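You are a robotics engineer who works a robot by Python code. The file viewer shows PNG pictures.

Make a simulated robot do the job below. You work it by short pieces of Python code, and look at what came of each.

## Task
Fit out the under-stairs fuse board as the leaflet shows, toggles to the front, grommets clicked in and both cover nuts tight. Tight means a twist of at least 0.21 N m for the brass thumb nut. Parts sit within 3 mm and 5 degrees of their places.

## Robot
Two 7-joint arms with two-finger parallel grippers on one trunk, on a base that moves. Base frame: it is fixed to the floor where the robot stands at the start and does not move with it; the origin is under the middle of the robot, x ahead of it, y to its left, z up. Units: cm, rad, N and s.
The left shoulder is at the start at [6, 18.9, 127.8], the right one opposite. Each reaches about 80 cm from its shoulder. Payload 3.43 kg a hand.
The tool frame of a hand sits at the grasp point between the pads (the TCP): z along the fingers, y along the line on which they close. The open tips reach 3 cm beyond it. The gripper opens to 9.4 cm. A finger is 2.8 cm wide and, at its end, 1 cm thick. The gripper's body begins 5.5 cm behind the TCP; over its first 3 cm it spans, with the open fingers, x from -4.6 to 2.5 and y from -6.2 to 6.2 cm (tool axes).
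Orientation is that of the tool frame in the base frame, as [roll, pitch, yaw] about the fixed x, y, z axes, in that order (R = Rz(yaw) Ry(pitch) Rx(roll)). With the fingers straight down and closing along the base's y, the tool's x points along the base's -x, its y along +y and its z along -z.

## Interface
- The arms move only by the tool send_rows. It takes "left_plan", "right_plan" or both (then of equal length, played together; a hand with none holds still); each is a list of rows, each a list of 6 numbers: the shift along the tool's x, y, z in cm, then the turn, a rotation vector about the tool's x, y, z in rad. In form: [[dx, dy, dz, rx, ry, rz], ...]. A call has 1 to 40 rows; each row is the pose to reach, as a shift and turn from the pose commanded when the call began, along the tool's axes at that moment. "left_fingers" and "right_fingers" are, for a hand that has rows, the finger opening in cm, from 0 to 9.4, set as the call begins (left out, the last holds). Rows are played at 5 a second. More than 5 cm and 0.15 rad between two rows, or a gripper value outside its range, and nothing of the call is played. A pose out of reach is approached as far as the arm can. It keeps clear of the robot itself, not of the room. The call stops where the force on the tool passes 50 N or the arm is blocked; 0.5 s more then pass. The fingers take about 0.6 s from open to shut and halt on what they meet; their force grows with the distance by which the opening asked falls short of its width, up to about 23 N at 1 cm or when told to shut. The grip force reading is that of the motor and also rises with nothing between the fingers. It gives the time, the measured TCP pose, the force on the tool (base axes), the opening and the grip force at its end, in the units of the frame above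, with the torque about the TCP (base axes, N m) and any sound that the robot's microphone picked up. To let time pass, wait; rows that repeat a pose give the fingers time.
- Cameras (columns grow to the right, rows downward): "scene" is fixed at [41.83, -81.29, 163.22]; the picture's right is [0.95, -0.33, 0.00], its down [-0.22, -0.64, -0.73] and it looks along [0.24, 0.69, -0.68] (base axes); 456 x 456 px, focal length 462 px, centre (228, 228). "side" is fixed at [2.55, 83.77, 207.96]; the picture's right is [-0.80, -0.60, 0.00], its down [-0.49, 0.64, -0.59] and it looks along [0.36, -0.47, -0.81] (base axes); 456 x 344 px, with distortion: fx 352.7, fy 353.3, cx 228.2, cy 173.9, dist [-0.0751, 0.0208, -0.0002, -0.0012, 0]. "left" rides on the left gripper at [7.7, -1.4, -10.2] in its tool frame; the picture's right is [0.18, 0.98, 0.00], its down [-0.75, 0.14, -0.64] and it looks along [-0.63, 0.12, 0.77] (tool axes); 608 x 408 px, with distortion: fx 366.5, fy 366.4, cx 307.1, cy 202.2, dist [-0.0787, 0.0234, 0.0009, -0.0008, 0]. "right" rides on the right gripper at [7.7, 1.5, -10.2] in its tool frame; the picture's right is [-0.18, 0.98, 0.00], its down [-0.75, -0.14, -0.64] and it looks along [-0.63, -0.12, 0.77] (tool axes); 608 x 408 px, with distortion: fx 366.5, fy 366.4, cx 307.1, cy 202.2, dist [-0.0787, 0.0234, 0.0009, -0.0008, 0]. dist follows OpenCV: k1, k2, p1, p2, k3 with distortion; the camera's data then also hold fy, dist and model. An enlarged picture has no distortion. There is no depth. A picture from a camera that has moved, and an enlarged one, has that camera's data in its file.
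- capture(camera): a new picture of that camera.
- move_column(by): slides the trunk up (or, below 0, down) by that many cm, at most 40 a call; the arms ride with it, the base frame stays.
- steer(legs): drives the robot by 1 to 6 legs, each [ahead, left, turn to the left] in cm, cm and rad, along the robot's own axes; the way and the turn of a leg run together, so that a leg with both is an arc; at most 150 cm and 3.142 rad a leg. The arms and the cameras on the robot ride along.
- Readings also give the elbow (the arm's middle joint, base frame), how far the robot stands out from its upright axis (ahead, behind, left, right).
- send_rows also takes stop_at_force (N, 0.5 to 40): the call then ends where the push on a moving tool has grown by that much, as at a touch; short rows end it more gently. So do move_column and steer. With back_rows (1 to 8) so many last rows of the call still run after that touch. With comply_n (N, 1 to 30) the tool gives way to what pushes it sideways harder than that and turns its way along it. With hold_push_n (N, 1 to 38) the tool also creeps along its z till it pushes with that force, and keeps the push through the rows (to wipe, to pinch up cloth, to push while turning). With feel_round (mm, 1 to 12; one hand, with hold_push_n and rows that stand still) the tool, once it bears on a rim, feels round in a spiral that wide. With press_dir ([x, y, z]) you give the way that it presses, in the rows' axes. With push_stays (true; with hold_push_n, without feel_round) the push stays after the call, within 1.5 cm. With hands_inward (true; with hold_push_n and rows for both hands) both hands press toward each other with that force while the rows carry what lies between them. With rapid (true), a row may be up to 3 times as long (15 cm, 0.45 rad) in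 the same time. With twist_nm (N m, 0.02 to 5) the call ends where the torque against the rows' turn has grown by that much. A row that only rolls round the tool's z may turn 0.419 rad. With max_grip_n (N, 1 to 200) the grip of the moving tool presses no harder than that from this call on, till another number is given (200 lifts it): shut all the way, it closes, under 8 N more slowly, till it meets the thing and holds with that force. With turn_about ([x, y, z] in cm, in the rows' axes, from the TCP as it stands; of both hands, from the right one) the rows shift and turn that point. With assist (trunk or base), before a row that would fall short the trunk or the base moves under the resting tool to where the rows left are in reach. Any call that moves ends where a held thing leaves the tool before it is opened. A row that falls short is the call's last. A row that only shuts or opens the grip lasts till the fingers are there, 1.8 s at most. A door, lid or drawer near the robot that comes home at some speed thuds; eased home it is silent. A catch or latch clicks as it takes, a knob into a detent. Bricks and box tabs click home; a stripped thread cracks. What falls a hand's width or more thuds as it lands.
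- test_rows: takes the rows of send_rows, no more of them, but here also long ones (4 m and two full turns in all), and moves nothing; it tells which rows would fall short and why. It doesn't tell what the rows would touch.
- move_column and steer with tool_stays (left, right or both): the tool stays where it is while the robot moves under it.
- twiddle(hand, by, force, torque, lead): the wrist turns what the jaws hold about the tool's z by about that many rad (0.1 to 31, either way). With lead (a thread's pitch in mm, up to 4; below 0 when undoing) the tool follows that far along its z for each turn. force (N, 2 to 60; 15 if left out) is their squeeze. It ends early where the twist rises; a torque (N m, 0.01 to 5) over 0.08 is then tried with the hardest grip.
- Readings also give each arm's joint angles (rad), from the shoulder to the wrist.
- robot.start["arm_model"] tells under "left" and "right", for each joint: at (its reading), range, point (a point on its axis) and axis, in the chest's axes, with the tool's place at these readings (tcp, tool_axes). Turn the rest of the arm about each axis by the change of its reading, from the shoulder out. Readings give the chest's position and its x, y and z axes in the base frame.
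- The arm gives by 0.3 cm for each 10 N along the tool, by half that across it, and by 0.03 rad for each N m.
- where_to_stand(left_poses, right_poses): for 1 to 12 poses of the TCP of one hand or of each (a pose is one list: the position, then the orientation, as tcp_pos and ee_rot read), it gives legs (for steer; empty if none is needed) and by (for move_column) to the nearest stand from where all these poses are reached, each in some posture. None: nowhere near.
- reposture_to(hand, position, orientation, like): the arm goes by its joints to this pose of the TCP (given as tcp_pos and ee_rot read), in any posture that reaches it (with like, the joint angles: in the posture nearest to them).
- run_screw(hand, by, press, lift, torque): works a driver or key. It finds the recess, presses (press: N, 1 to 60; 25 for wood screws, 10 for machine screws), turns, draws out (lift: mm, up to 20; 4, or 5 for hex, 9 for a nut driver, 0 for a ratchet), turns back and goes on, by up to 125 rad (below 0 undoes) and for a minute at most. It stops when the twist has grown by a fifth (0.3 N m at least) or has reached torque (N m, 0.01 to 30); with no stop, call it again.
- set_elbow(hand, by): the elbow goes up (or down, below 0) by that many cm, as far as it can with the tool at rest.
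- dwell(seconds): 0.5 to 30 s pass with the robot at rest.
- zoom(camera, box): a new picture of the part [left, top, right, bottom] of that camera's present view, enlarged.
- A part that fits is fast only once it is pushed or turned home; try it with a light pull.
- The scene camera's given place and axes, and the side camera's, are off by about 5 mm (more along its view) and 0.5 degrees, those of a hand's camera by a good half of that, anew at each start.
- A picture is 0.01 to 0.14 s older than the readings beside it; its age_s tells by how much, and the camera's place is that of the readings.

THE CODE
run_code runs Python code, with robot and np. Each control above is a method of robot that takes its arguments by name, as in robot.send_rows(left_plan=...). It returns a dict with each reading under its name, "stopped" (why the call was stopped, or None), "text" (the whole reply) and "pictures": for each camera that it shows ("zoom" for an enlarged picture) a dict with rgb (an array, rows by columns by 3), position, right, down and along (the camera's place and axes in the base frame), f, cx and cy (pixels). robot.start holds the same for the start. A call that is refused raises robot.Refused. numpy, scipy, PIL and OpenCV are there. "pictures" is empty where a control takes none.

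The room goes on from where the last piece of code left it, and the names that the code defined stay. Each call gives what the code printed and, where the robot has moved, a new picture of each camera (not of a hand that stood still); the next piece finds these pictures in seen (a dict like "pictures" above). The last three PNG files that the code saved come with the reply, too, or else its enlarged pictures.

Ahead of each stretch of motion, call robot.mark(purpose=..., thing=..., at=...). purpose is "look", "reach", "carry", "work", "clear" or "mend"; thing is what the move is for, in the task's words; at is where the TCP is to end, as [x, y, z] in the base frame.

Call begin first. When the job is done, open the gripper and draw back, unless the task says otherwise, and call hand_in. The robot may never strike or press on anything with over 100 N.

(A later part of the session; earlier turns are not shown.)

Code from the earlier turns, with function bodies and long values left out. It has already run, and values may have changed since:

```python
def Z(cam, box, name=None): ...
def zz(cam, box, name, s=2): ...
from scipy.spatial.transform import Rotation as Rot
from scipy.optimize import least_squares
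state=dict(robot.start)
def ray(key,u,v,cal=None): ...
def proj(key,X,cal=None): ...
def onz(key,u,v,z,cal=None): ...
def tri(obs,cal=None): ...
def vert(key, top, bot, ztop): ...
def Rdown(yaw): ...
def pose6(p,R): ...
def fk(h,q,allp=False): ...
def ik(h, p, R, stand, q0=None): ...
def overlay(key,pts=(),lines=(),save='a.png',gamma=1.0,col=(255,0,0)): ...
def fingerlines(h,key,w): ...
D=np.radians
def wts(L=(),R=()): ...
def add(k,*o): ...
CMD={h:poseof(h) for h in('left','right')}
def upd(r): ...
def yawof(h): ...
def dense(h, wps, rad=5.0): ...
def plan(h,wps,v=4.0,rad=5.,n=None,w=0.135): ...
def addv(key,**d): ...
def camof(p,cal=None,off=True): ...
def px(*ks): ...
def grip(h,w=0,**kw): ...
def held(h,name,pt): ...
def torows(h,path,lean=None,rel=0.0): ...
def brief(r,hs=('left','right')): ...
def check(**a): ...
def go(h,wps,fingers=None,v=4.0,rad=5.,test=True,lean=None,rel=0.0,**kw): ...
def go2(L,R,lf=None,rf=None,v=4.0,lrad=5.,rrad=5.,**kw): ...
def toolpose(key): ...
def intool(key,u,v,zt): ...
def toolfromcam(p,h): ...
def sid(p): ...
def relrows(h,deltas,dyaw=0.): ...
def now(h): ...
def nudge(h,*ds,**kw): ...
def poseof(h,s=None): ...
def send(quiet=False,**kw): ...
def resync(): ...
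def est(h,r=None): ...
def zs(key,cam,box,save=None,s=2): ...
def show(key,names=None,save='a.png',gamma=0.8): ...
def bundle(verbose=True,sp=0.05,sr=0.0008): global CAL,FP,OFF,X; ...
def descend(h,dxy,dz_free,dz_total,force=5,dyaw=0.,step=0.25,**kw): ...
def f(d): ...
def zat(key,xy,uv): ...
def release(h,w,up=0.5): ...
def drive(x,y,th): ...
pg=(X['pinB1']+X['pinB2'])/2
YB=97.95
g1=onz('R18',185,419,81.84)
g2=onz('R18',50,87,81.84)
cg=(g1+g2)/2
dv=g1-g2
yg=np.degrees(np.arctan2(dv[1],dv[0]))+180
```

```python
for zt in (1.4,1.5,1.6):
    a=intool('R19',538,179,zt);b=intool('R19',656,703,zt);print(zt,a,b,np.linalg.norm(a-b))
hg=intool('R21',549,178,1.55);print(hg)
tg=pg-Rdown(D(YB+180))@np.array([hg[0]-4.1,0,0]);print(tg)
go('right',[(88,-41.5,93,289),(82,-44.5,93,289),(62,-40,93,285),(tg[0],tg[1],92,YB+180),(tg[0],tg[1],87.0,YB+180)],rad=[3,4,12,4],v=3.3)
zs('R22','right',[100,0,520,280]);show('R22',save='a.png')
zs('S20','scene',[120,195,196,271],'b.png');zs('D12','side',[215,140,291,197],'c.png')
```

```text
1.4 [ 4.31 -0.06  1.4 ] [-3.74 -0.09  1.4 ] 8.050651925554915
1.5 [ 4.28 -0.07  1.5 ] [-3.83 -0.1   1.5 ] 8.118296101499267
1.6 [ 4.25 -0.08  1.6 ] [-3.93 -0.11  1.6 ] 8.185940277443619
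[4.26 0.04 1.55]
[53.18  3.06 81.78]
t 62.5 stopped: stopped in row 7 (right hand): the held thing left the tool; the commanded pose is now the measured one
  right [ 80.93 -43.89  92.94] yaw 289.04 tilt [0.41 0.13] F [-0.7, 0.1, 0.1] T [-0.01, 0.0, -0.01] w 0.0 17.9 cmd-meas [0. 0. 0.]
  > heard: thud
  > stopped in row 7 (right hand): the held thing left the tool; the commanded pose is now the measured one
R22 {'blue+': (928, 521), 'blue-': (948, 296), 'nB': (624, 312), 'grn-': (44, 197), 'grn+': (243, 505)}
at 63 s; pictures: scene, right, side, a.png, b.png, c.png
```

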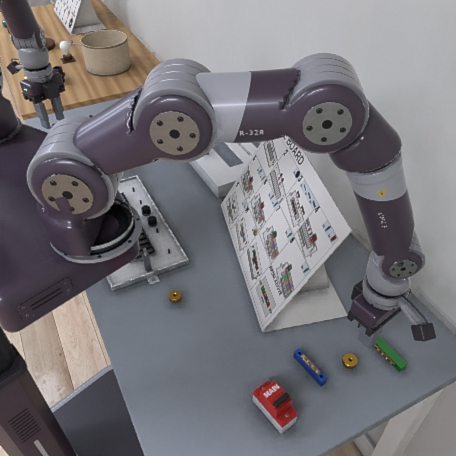

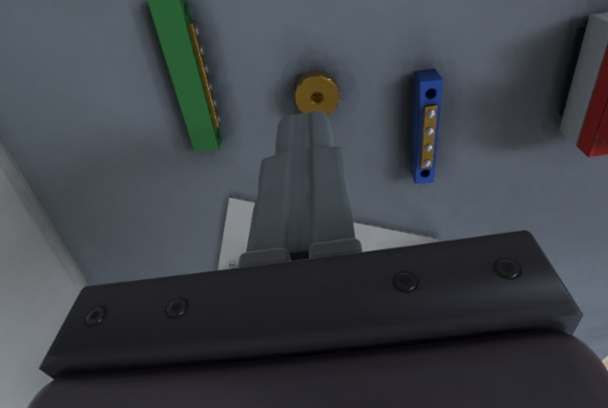

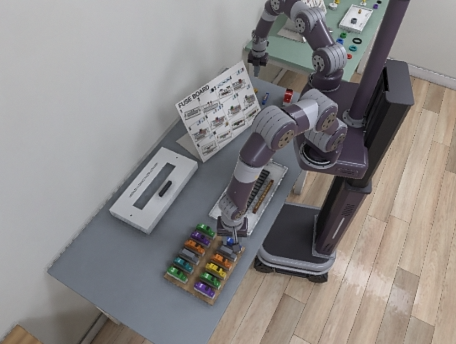

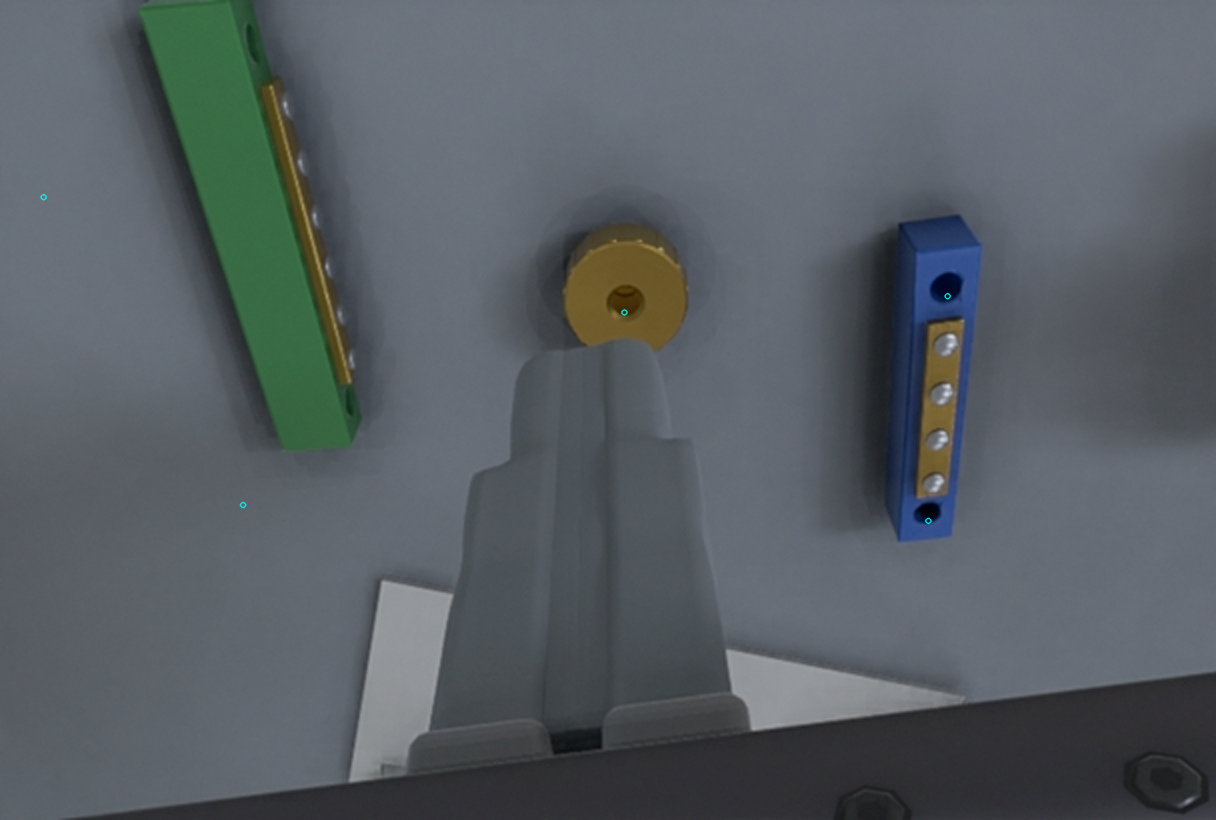

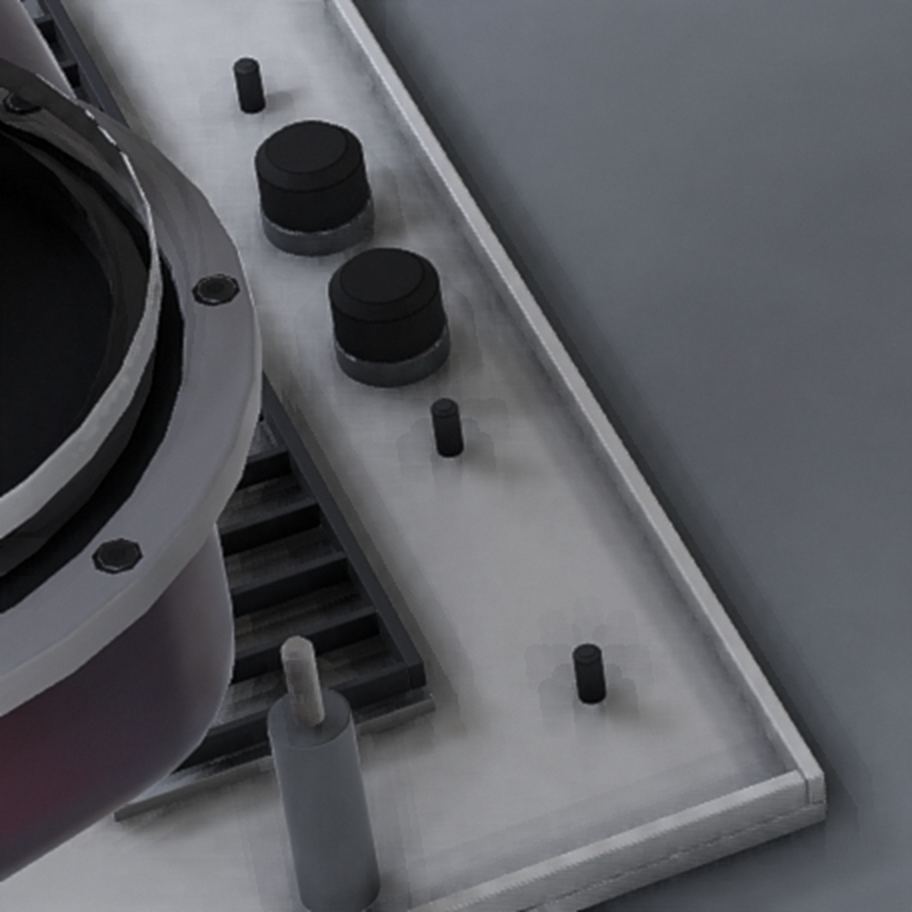

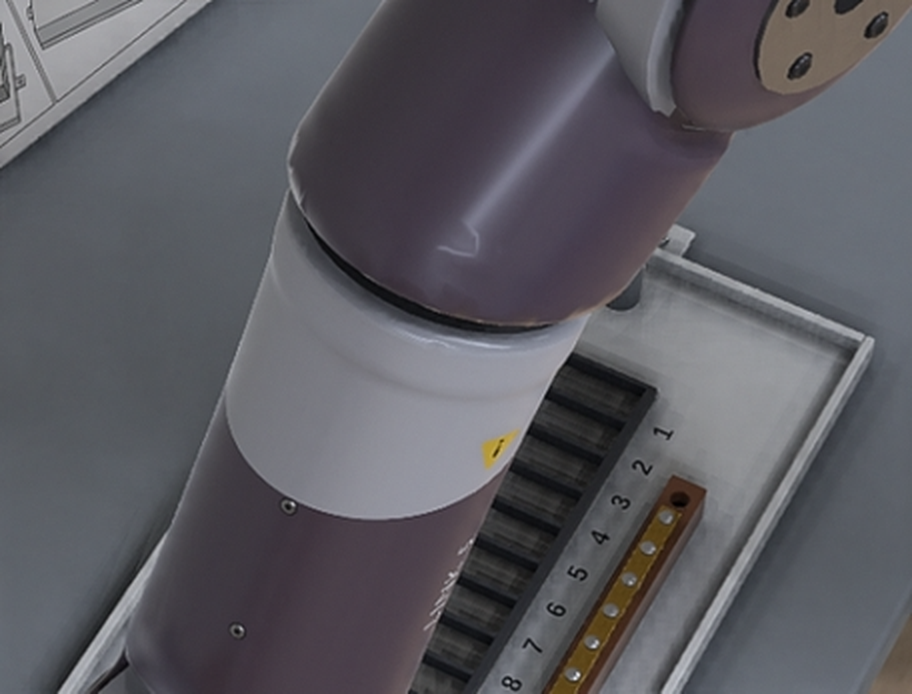

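```python
zs('S21','scene',[352,312,428,388],'a.png')
zs('R23','right',[120,0,300,170],'b.png')
addv('R22',nB=(626,303),blue_m=(946,288),blue_p=(928,513));sol=bundle(1,sp=0.08);px('nB','blue+','blue-')
print([onz('R22',u,v,81.43) for u,v in [(142,8),(282,449),(350,447),(230,3)]])
```

```text
cost 119.2 756 [1.39 0.1  2.98]
scene [0.03 0.15 1.29] [-0.22 -0.2   0.18]
side [ 0.04 -0.17 -0.25] [-0.1  -0.05  0.11]
left [-0.21 -0.13  0.05] [-0.13 -0.06 -0.48]
right [-0.06  0.06 -0.33] [-0.08  0.01  0.19]
nB [ 80.16 -42.23  81.79]; blue+ [ 71.4  -37.7   81.81]; blue- [ 73.14 -43.66  81.82]; 
[array([ 90.28, -46.62,  81.43]), array([ 88.15, -36.94,  81.43]), array([ 86.43, -37.26,  81.43]), array([ 88.59, -46.95,  81.43])]
at 63 s; pictures: a.png, b.png
```

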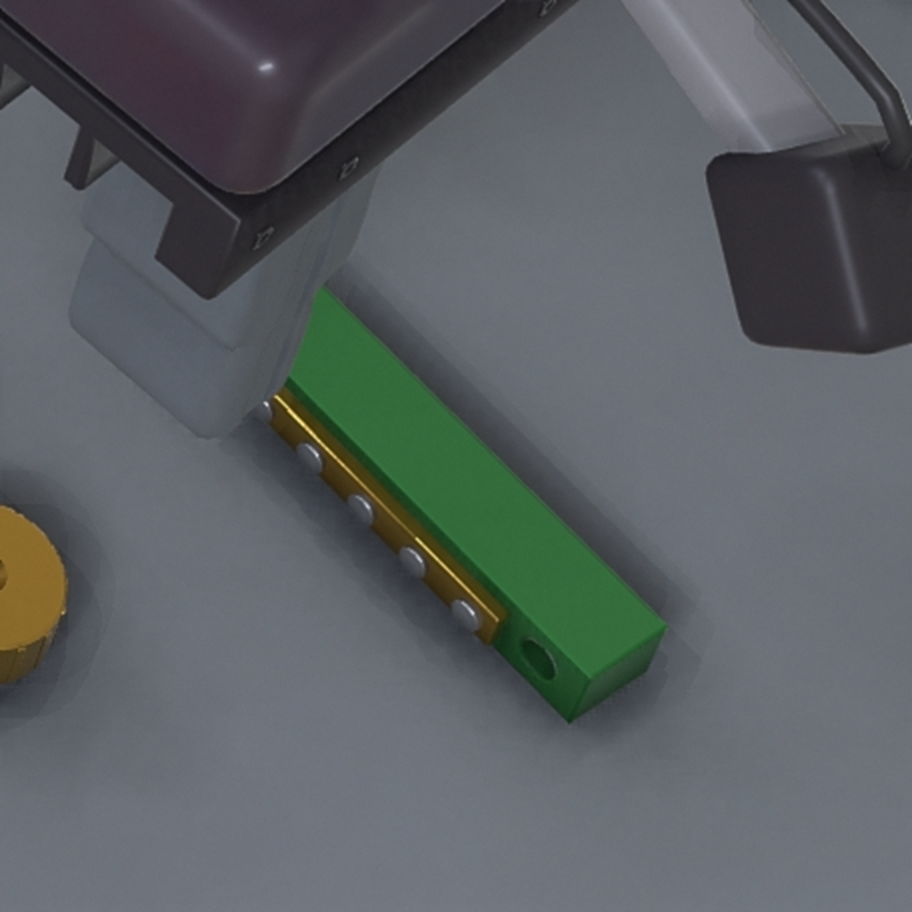

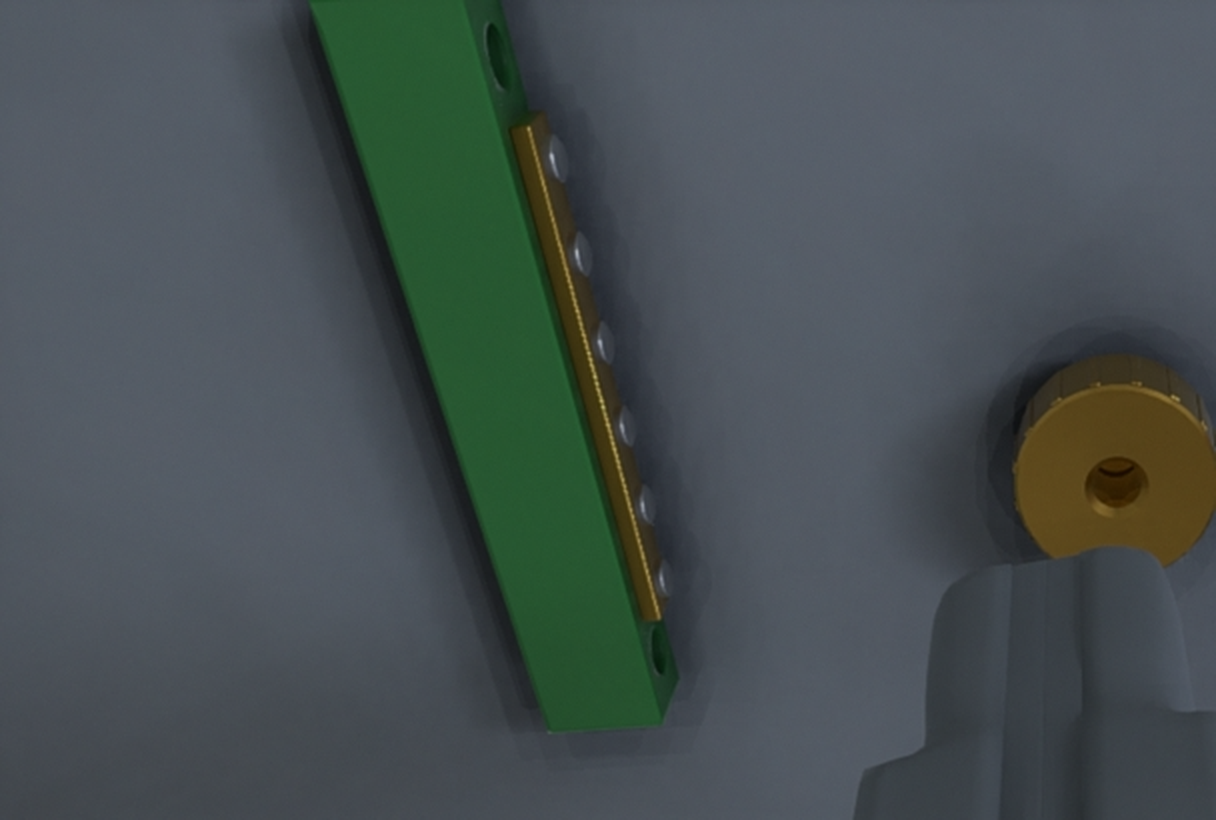

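```python
def Rr(yaw,roll): return Rot.from_euler('x',D(roll)).as_matrix()@Rdown(D(yaw))
def decomp(R):
    roll=np.degrees(np.arctan2(R[1,2],-R[2,2]));R2=Rot.from_euler('x',-D(roll)).as_matrix()@R
    return np.degrees(np.arctan2(R2[1,0],R2[0,0]))%360,roll
def rowsR(h,wps,v=3.,rad=5.,n=None,w=0.12,start=None):
    pc,Rc=start or CMD[h];y0,r0=decomp(Rc)
    while wps[0][3]-y0>200:y0+=360
    while wps[0][3]-y0<-200:y0-=360
    W=np.array([list(pc)+[y0,r0]]+[list(x) for x in wps],float);out=[W[0]]
    for i in range(1,len(W)):
        s=out[-1]
        if i<len(W)-1:
            l1=np.linalg.norm(W[i,:3]-W[i-1,:3]);l2=np.linalg.norm(W[i+1,:3]-W[i,:3]);rr=rad[i-1] if hasattr(rad,'__len__') else rad
            a=W[i]+(W[i-1]-W[i])*min(0.5,rr/max(l1,1e-6));b=W[i]+(W[i+1]-W[i])*min(0.5,rr/max(l2,1e-6))
            out+=[s+(a-s)*t for t in np.linspace(0,1,30)[1:]]+[(1-t)**2*a+2*t*(1-t)*W[i]+t*t*b for t in np.linspace(0,1,30)[1:]]
        else: out+=[s+(W[i]-s)*t for t in np.linspace(0,1,30)[1:]]
    Q=np.array(out);d=np.diff(Q,axis=0)
    m=np.r_[0,np.cumsum(np.maximum(np.linalg.norm(d[:,:3],axis=1)/v,np.radians(np.hypot(d[:,3],d[:,4]))/w)+1e-9)]
    N=n or int(np.ceil(m[-1]+3));ramp=min(3.,N/2);tt=np.linspace(0,N,N*50+1);s=np.cumsum(np.minimum(1,np.minimum(tt,N-tt)/ramp));s=(s/s[-1])[50::50]*m[-1]
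    path=np.array([np.interp(s,m,Q[:,j]) for j in range(5)]).T
    e=Rot.from_matrix(Rc@Rr(y0,r0).T).as_rotvec();rows=[]
    for i,q in enumerate(path):
        R=Rot.from_rotvec(e*(1-(i+1)/N)).as_matrix()@Rr(q[3],q[4])
        rows.append([float(x) for x in np.r_[Rc.T@(q[:3]-pc),Rot.from_matrix(Rc.T@R).as_rotvec()]])
    return rows,path
cb=np.array([88.36,-41.94]);ylie=282.5;Rl=Rdown(D(ylie))
tp=np.r_[cb,83.25]+Rl@np.array([-3.3,0.1,0]);print(tp)
B=np.array([56,-22,85.5])
RH=Rr(180,45);LH=Rr(180,-45)
tR=B-RH@np.array([3.3,-0.1,83.25-80.73]);tL=B-LH@np.array([-1.2,0,2.45]);print(tR,tL)
CARRY=[(tp[0]-0.3,tp[1]-0.6,87.2,ylie-3,0),(78,-41.5,87.4,190,0),(69,-40,87.4,172,0),(62.5,-32,87.4,176,12),(tR[0],tR[1],tR[2],180,45)]
rows,path=rowsR('right',[(tp[0],tp[1],89,ylie,0),(tp[0],tp[1],83.25,ylie,0)]+CARRY,v=12,w=0.35);print(len(rows),robot.test_rows(right_plan=rows)['text'])
pre=tL-LH@np.array([0,0,5.0])
rowsL,path=rowsR('left',[(46,10,100,165,-20),(pre[0],pre[1],pre[2],180,-45),(tL[0],tL[1],tL[2],180,-45)],n=len(rows));print(robot.test_rows(left_plan=rowsL,right_plan=rows)['text'])
```

```text
[ 87.55 -38.74  83.25]
[ 59.3  -23.71  87.35] [ 54.8  -20.27  87.23]
12 every row is in reach
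every row is in reach
at 63 s; pictures: scene, side
```

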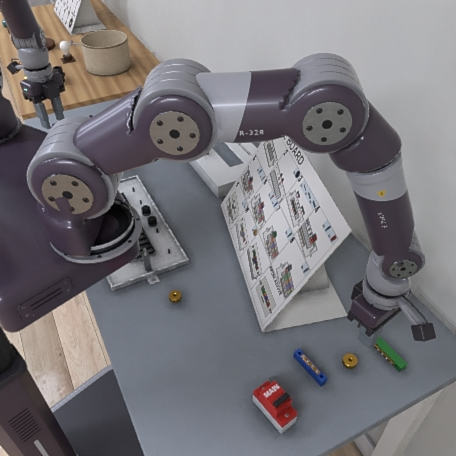

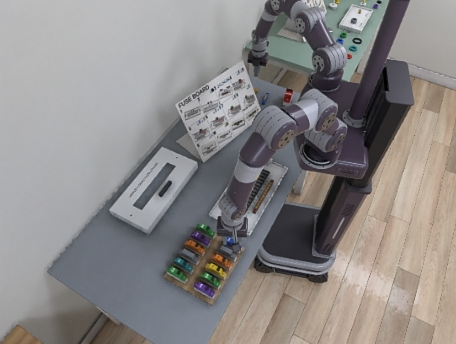

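```python
robot.mark(purpose='mend',thing='green bar',at=[float(v) for v in tp])
CMD['right']=(poseof('right')[0],Rdown(D(289)))
go('right',[(tp[0],tp[1]-0.5,90,ylie),(tp[0],tp[1],86.5,ylie),(tp[0],tp[1],83.25,ylie)],rad=[3,2],fingers=4.2,v=2.5)
zs('R24','right',[130,0,480,270]);overlay('R24',save='a.png',gamma=0.8)
print(state['right_joint angles'])
```

```text
t 64.6 stopped: None
  right [ 87.63 -38.81  83.36] yaw 282.36 tilt [0.17 0.06] F [-0.5, 0.7, 0.3] T [-0.04, 0.02, -0.01] w 4.16 0.0 cmd-meas [-0.08  0.07 -0.11]
[0.663, 1.468, 0.141, 0.965, 0.003, 0.562, -2.011]
at 65 s; pictures: scene, right, side, a.png
```

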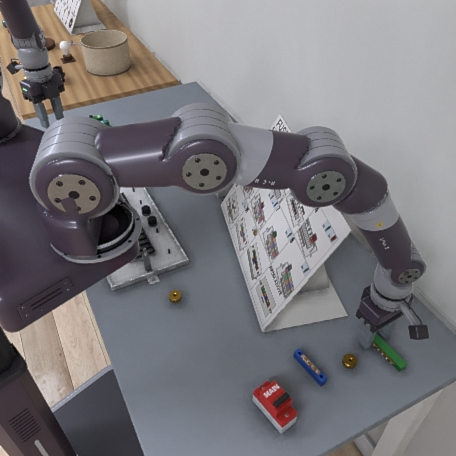

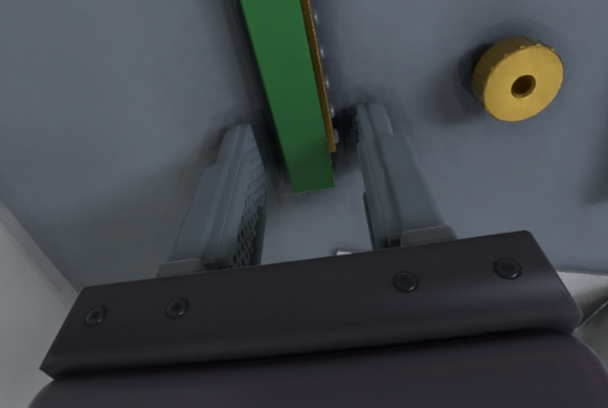

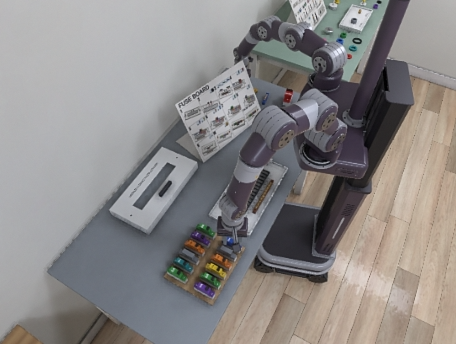

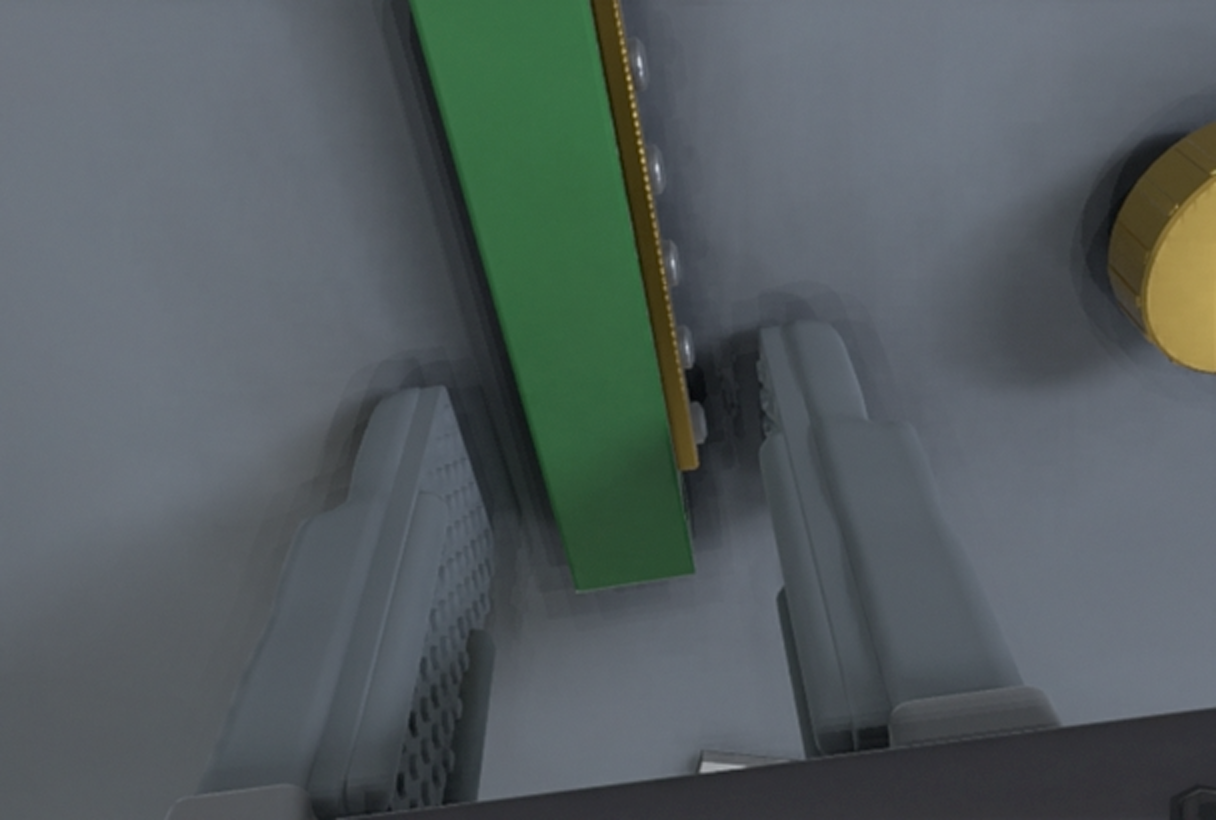

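```python
grip('right')
zs('R25','right',[130,0,480,270]);overlay('R25',save='a.png',gamma=0.8)
r=nudge('right',(0,0,0.2),(0,0,0.6),(0,0,1.2),(0,-0.1,1.9),(-0.1,-0.25,2.6),(-0.2,-0.4,3.2),(-0.3,-0.55,3.7),(-0.3,-0.6,3.9))
zs('R26','right',[130,0,480,270]);overlay('R26',save='b.png',gamma=0.8)
```

```text
t 65.1 stopped: None
  right [ 87.59 -38.85  83.35] yaw 282.37 tilt [ 0.11 -0.04] F [-1.2, 0.1, -0.5] T [-0.01, 0.02, 0.0] w 2.04 22.6 cmd-meas [-0.04  0.11 -0.1 ]
  > left_mean force: [-0.34, -0.08, -0.39]
  > right_mean force: [0.0, -0.01, -0.05]
t 67.0 stopped: None
  right [ 87.25 -39.32  87.34] yaw 282.40 tilt [0.11 0.04] F [-0.3, -1.1, -0.3] T [0.05, 0.02, 0.02] w 2.04 22.9 cmd-meas [ 0.   -0.02 -0.19]
at 67 s; pictures: scene, right, side, a.png, b.png
```

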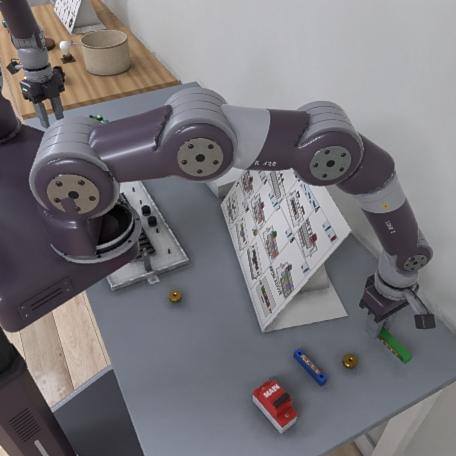

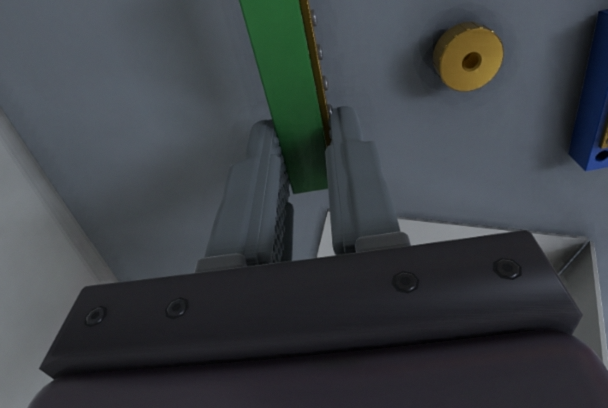

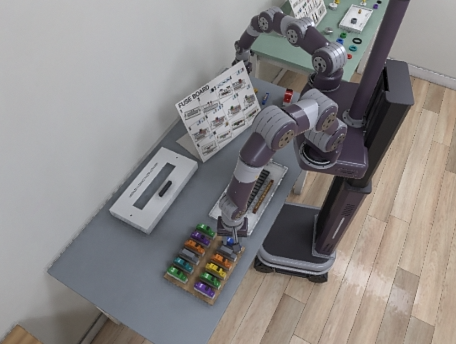

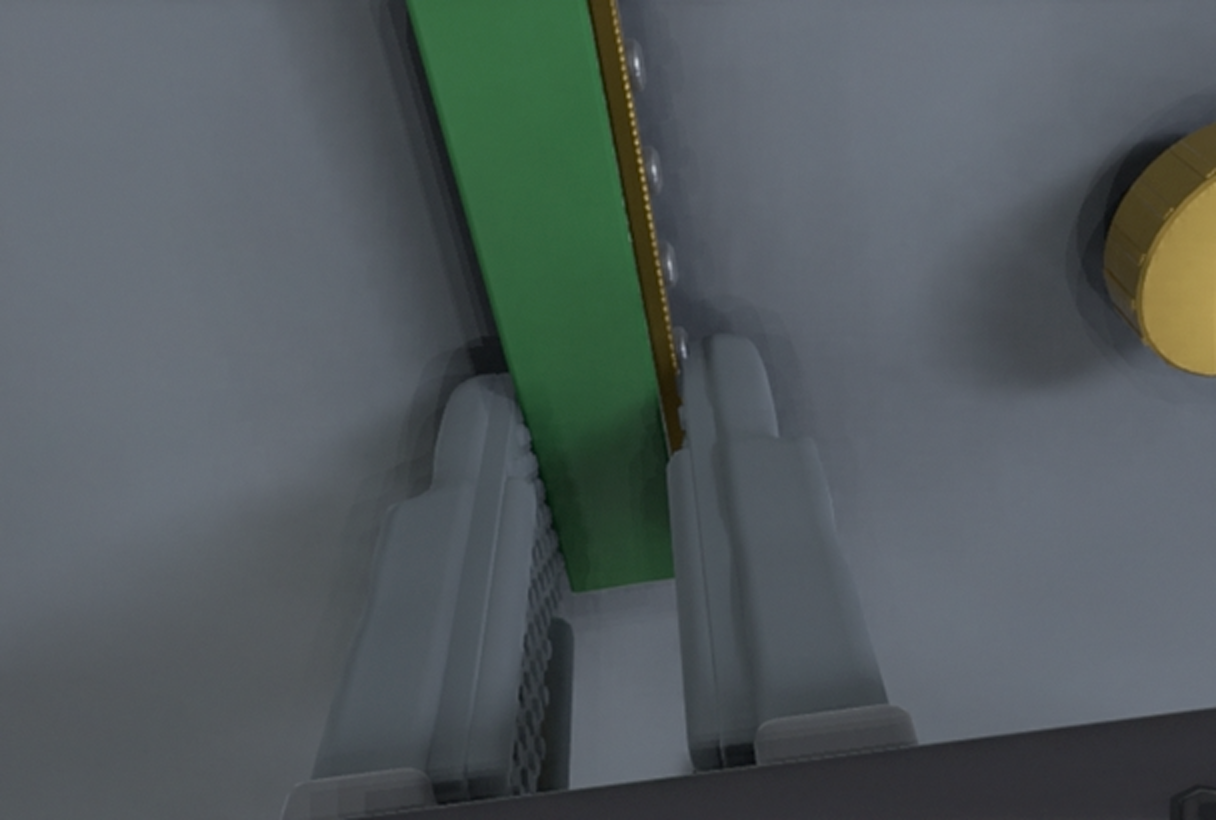

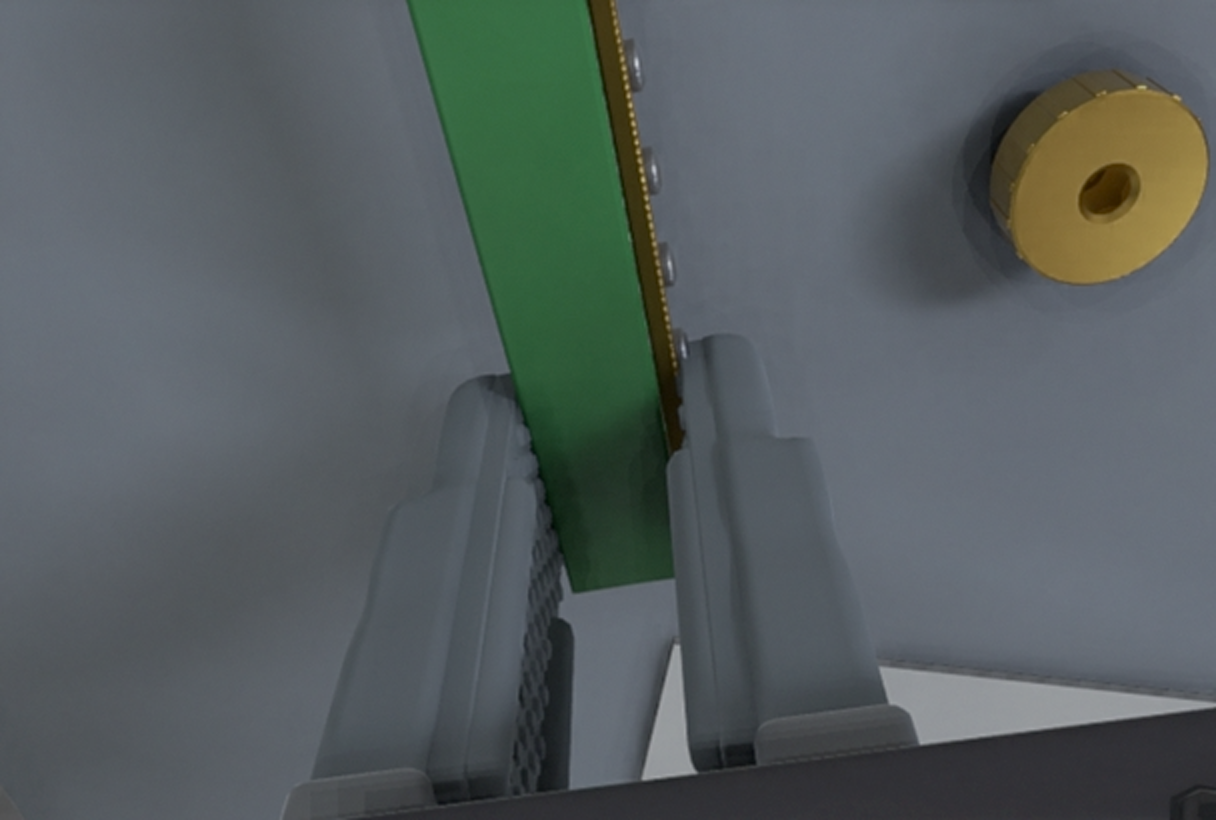

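```python
e1=intool('R26',573,591,1.92);e2=intool('R26',407,0,1.92);print(e1,e2)
barR=np.array([e1[0]+5.0,e1[1]+0.9,1.92+0.7]);print('bar centre in right tool',barR)
tR=B-RH@barR;tL=B-LH@np.array([-1.2,0,2.5]);pre=tL-LH@np.array([0,0,4.0])
CMD['right']=(CMD['right'][0]+[0,0,0.12],CMD['right'][1])
CARRY=[(84,-41.3,87.4,245,0),(78,-41.5,87.4,190,0),(69,-40,87.4,172,0),(62.5,-32,87.4,176,14),(tR[0],tR[1],tR[2],180,45)]
rows,path=rowsR('right',CARRY,v=2.2,rad=4,w=0.11);print(len(rows))
rowsL,pathL=rowsR('left',[(46,10,100,165,-20),(pre[0],pre[1]+4,pre[2]+4,178,-42),(pre[0],pre[1],pre[2],180,-45)],n=len(rows),rad=[8,3])
check(left_plan=rowsL,right_plan=rows)
robot.mark(purpose='mend',thing='green bar',at=[float(v) for v in tR])
r=send(left_plan=rowsL,right_plan=rows,left_fingers=3.6)
zs('L14','left',[130,0,480,270]);zs('R27','right',[130,0,480,270])
def barlines(c,R,L=10.):
    # R columns: long axis, width axis, up
    v=lambda a,b,d:c+R@np.array([a*L/2,b*0.7,d*0.9])
    return [[v(1,1,1),v(1,-1,1),v(-1,-1,1),v(-1,1,1),v(1,1,1)],[v(1,1,-1),v(1,-1,-1),v(-1,-1,-1),v(-1,1,-1),v(1,1,-1)]]
t,R=poseof('right');bc=t+R@barR;bR=np.c_[R[:,0],-R[:,2],R[:,1]]
overlay('L14',lines=barlines(bc,bR),save='a.png',gamma=0.8);overlay('R27',lines=barlines(bc,bR),save='b.png',gamma=0.8)
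```

```text
[-1.72 -0.98  1.92] [ 6.13 -1.03  1.92]
bar centre in right tool [ 3.28 -0.08  2.62]
31
t 74.4 stopped: None
  left [ 54.73 -17.22  90.06] yaw 180.06 tilt [  0.22 -40.4 ] F [-0.1, 0.4, -0.9] T [0.01, -0.01, 0.0] w 3.64 0.0 cmd-meas [ 0.07 -0.19  0.03]
  right [ 59.28 -23.64  87.26] yaw 179.90 tilt [ 0.25 40.78] F [-0.1, -0.1, -0.4] T [-0.02, 0.02, 0.0] w 2.02 22.9 cmd-meas [ 0.   -0.15  0.16]
at 74 s; pictures: scene, right, left, side, a.png, b.png
```

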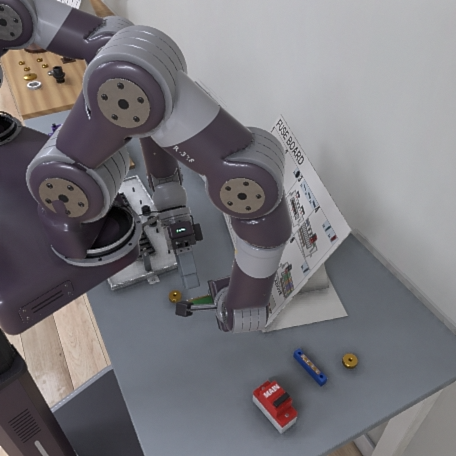

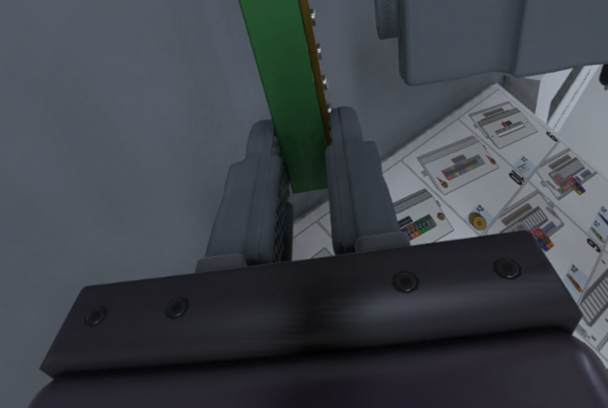

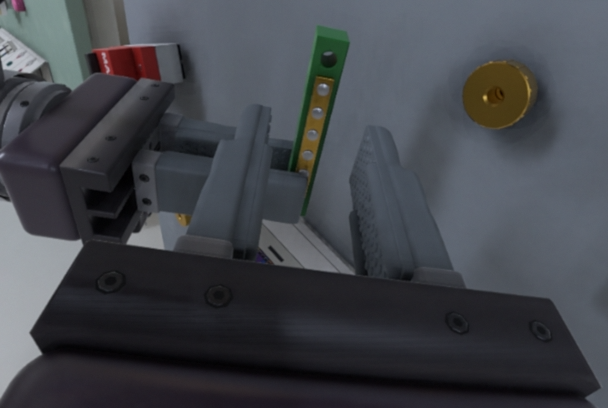

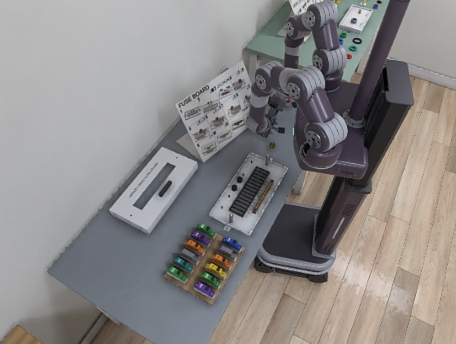

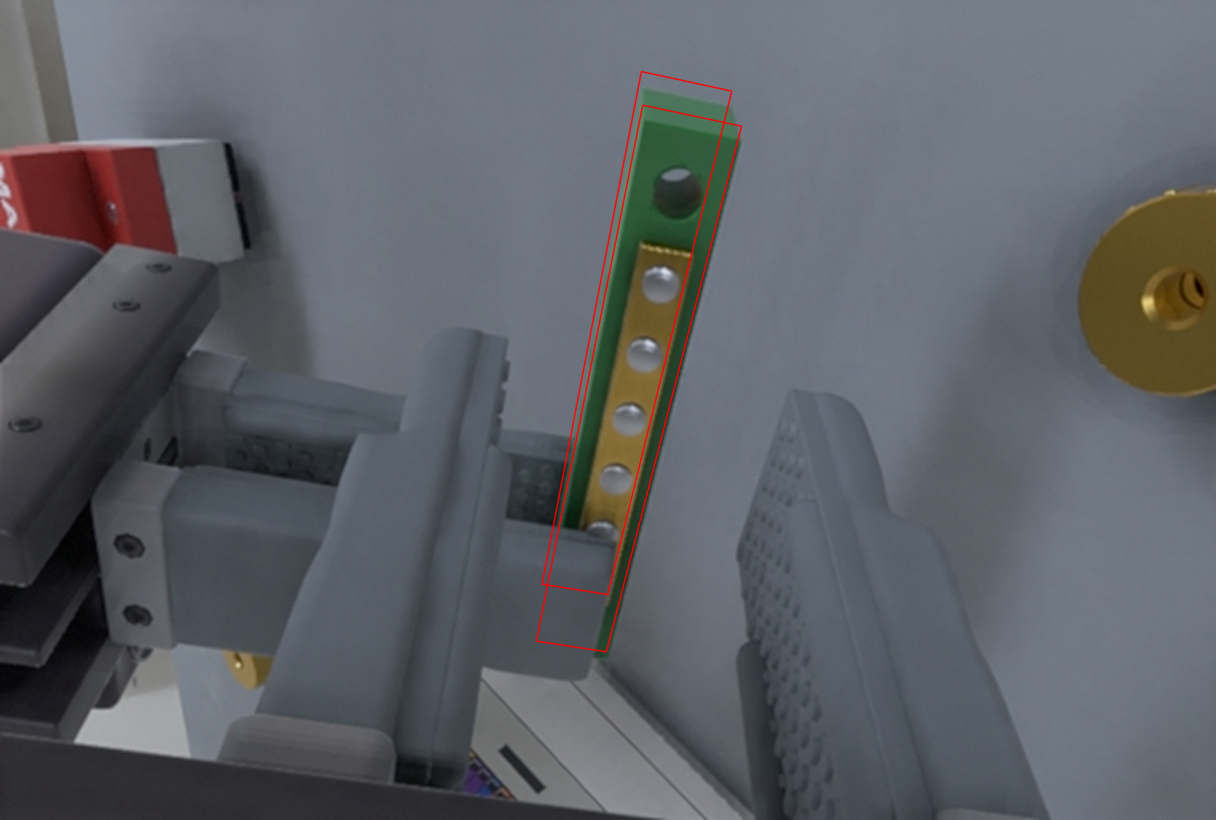

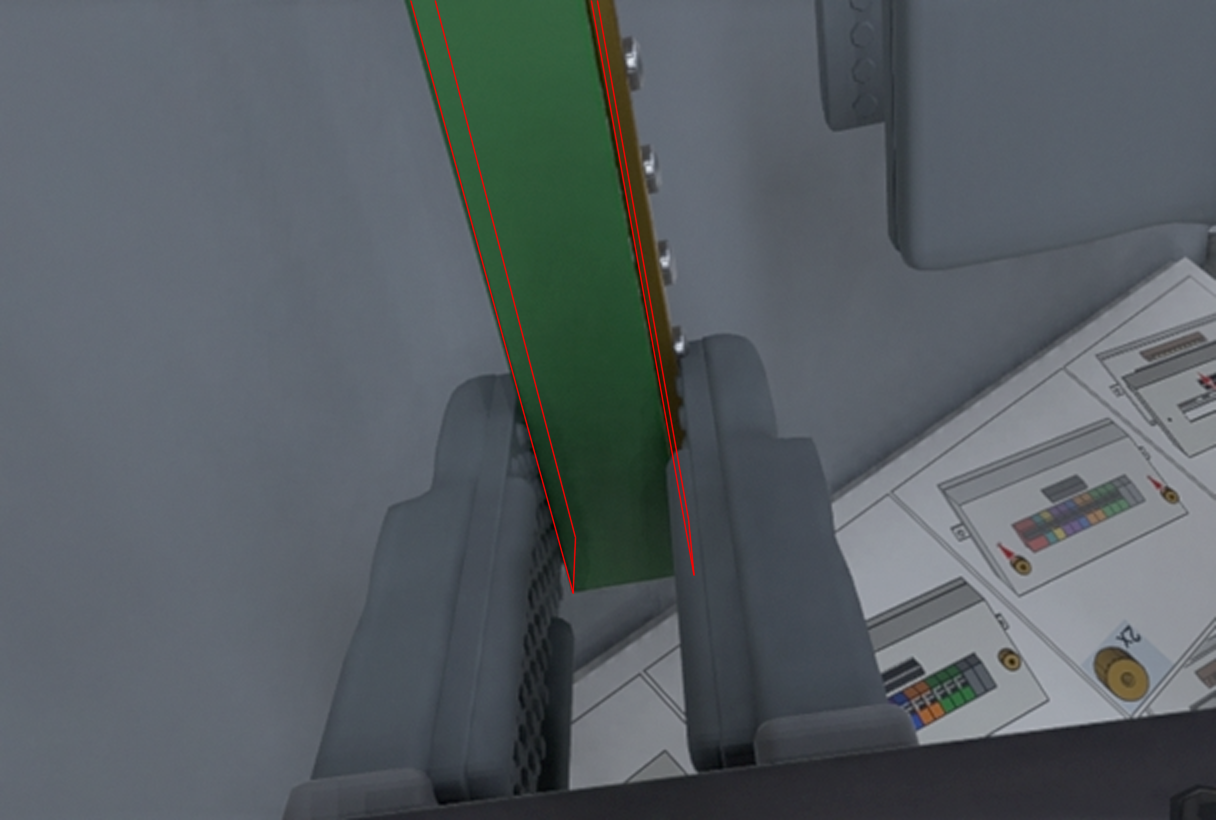

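```python
t,R=poseof('left');bl=R.T@(bc-t);print(bl,R.T@bR)
h1=intool('L14',678,191,bl[2]-0.9);print(h1)
d=np.array([0,0.5*(bl[1]+h1[1]),bl[2]-2.45]);print(d)
rows=[[0,float(d[1]*min(1,2*f)),float(d[2]*f),0,0,0] for f in (0.12,0.35,0.62,0.85,1.0)]
check(left_plan=rows)
send(left_plan=rows)
zs('L15','left',[130,0,480,270]);overlay('L15',save='a.png',gamma=0.8)
```

```text
[-1.25  0.06  6.61] [[ 1.  0. -0.]
 [ 0. -1. -0.]
 [-0.  0. -1.]]
[2.77 0.14 5.71]
[0.   0.1  4.16]
t 75.6 stopped: None
  left [ 54.71 -20.13  87.21] yaw 180.00 tilt [  0.15 -40.37] F [-0.7, -0.1, -0.1] T [0.02, -0.01, 0.01] w 3.64 0.0 cmd-meas [ 0.09 -0.15 -0.12]
at 76 s; pictures: scene, left, side, a.png
```

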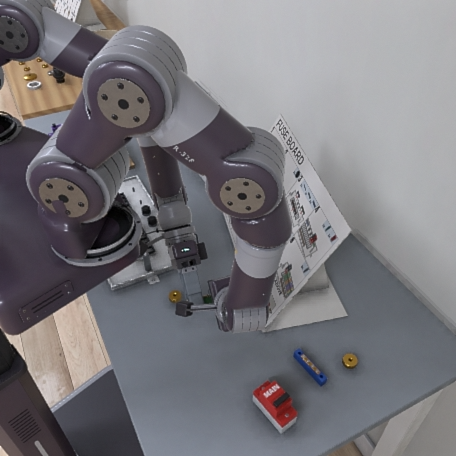

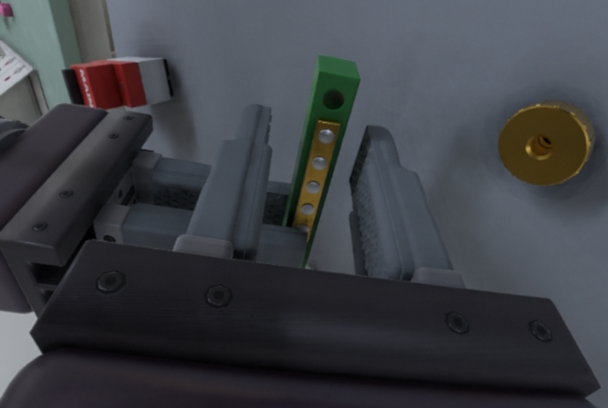

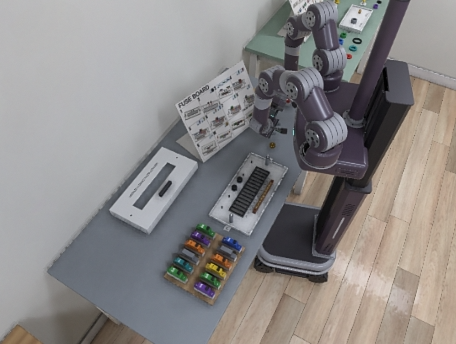

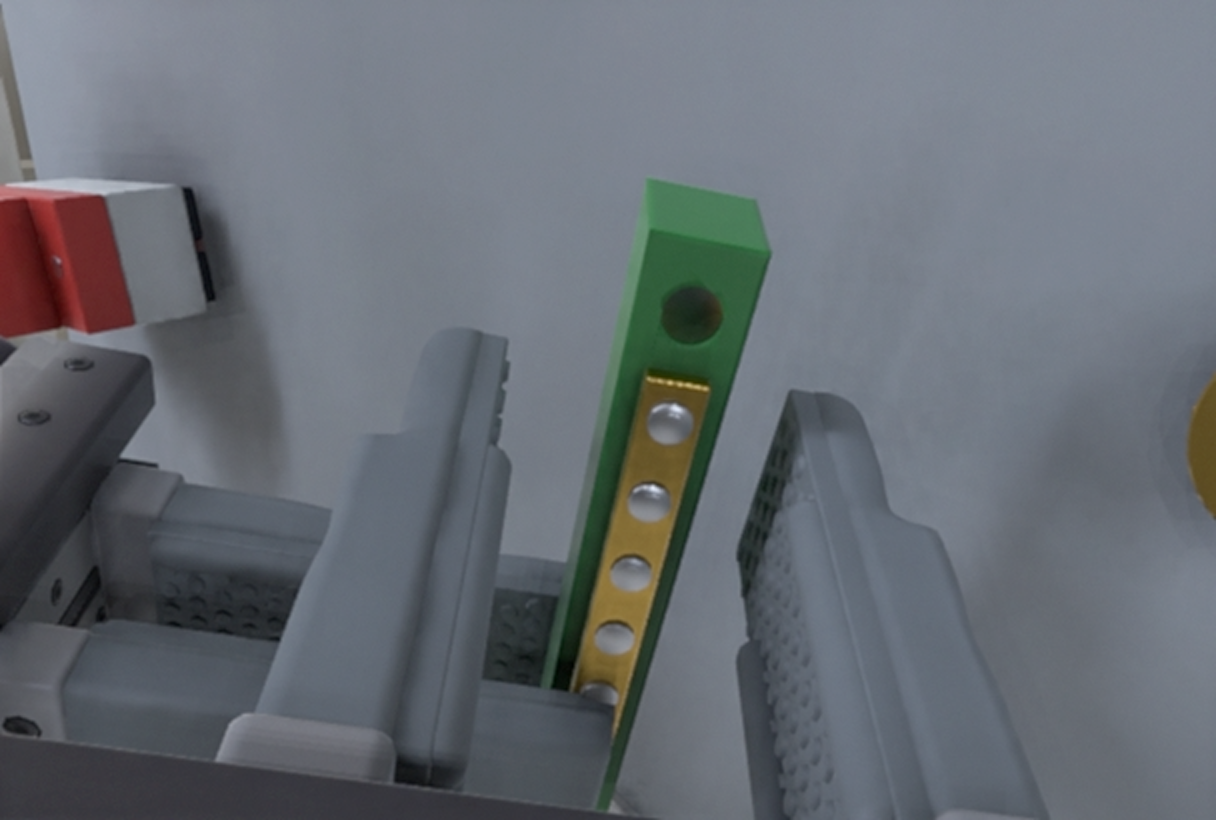

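```python
sc=np.array([onz('S10',u,v,82.23) for u,v in [(326,308),(385,348),(444,389),(504,430),(566,471),(627,513)]]);c0=(onz('S10',262,280,81.84)+onz('S10',686,570,81.84))/2
print(np.linalg.norm(sc[:,:2]-c0[:2],axis=1))
def fit_tool(key,model,uv,x0,free_rot=True):
    t,R=toolpose(key);model=np.array(model,float)
    def f(x):
        Rm=Rot.from_rotvec(x[3:]).as_matrix();W=t+(R@(x[:3,None]+Rm@model.T)).T
        return np.r_[((proj(key,W)-np.array(uv))/1.5).ravel(),x[3:]/(0.01 if free_rot else 1e-4),(x[:3]-x0)/0.3]
    s=least_squares(f,np.r_[x0,0,0,0]);return s.x[:3],np.degrees(s.x[3:]),np.abs(s.fun[:-6]).max()*1.5
gm=[(4.1,0,0),(2.67,0,-0.39),(1.6,0,-0.39),(0.535,0,-0.39),(-0.535,0,-0.39),(5,-0.7,0),(5,0.7,0),(5,-0.7,1.8),(5,0.7,1.8)]
f_=fit_tool('L15',gm,[(692,314),(670,423),(649,502),(631,573),(614,637),(650,229),(771,251),(647,179),(755,199)],np.array([-1.3,0,1.55]));print(f_)
assert abs(f_[0][1])<0.25
grip('left')
assert 1.2<state['left_width']<1.5
robot.mark(purpose='clear',thing='green bar',at=[60,-30,94])
grip('right',4.0)
zs('L16','left',[130,0,480,270]);overlay('L16',save='a.png',gamma=0.8)
```

```text
[2.9  1.74 0.58 0.58 1.75 2.9 ]
(array([-1.5 ,  0.19,  1.86]), array([ 0.07, -1.82,  0.22]), np.float64(10.734113712543945))
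t 76.2 stopped: None
  left [ 54.66 -20.12  87.18] yaw 180.11 tilt [  0.02 -40.5 ] F [-0.3, 0.6, -0.3] T [0.04, 0.05, 0.03] w 1.3 23.3 cmd-meas [ 0.14 -0.15 -0.09]
  > left_mean force: [0.19, 0.72, -0.33]
  > right_mean force: [-0.24, -0.96, 0.22]
t 77.4 stopped: None
  right [ 59.24 -23.61  87.17] yaw 179.89 tilt [ 0.52 40.76] F [0.4, 0.1, 0.2] T [0.01, -0.01, -0.02] w 4.01 0.0 cmd-meas [ 0.05 -0.18  0.24]
  > left_mean force: [0.05, 0.18, -0.28]
  > right_mean force: [0.2, -0.1, 0.52]
at 77 s; pictures: scene, right, left, side, a.png
```

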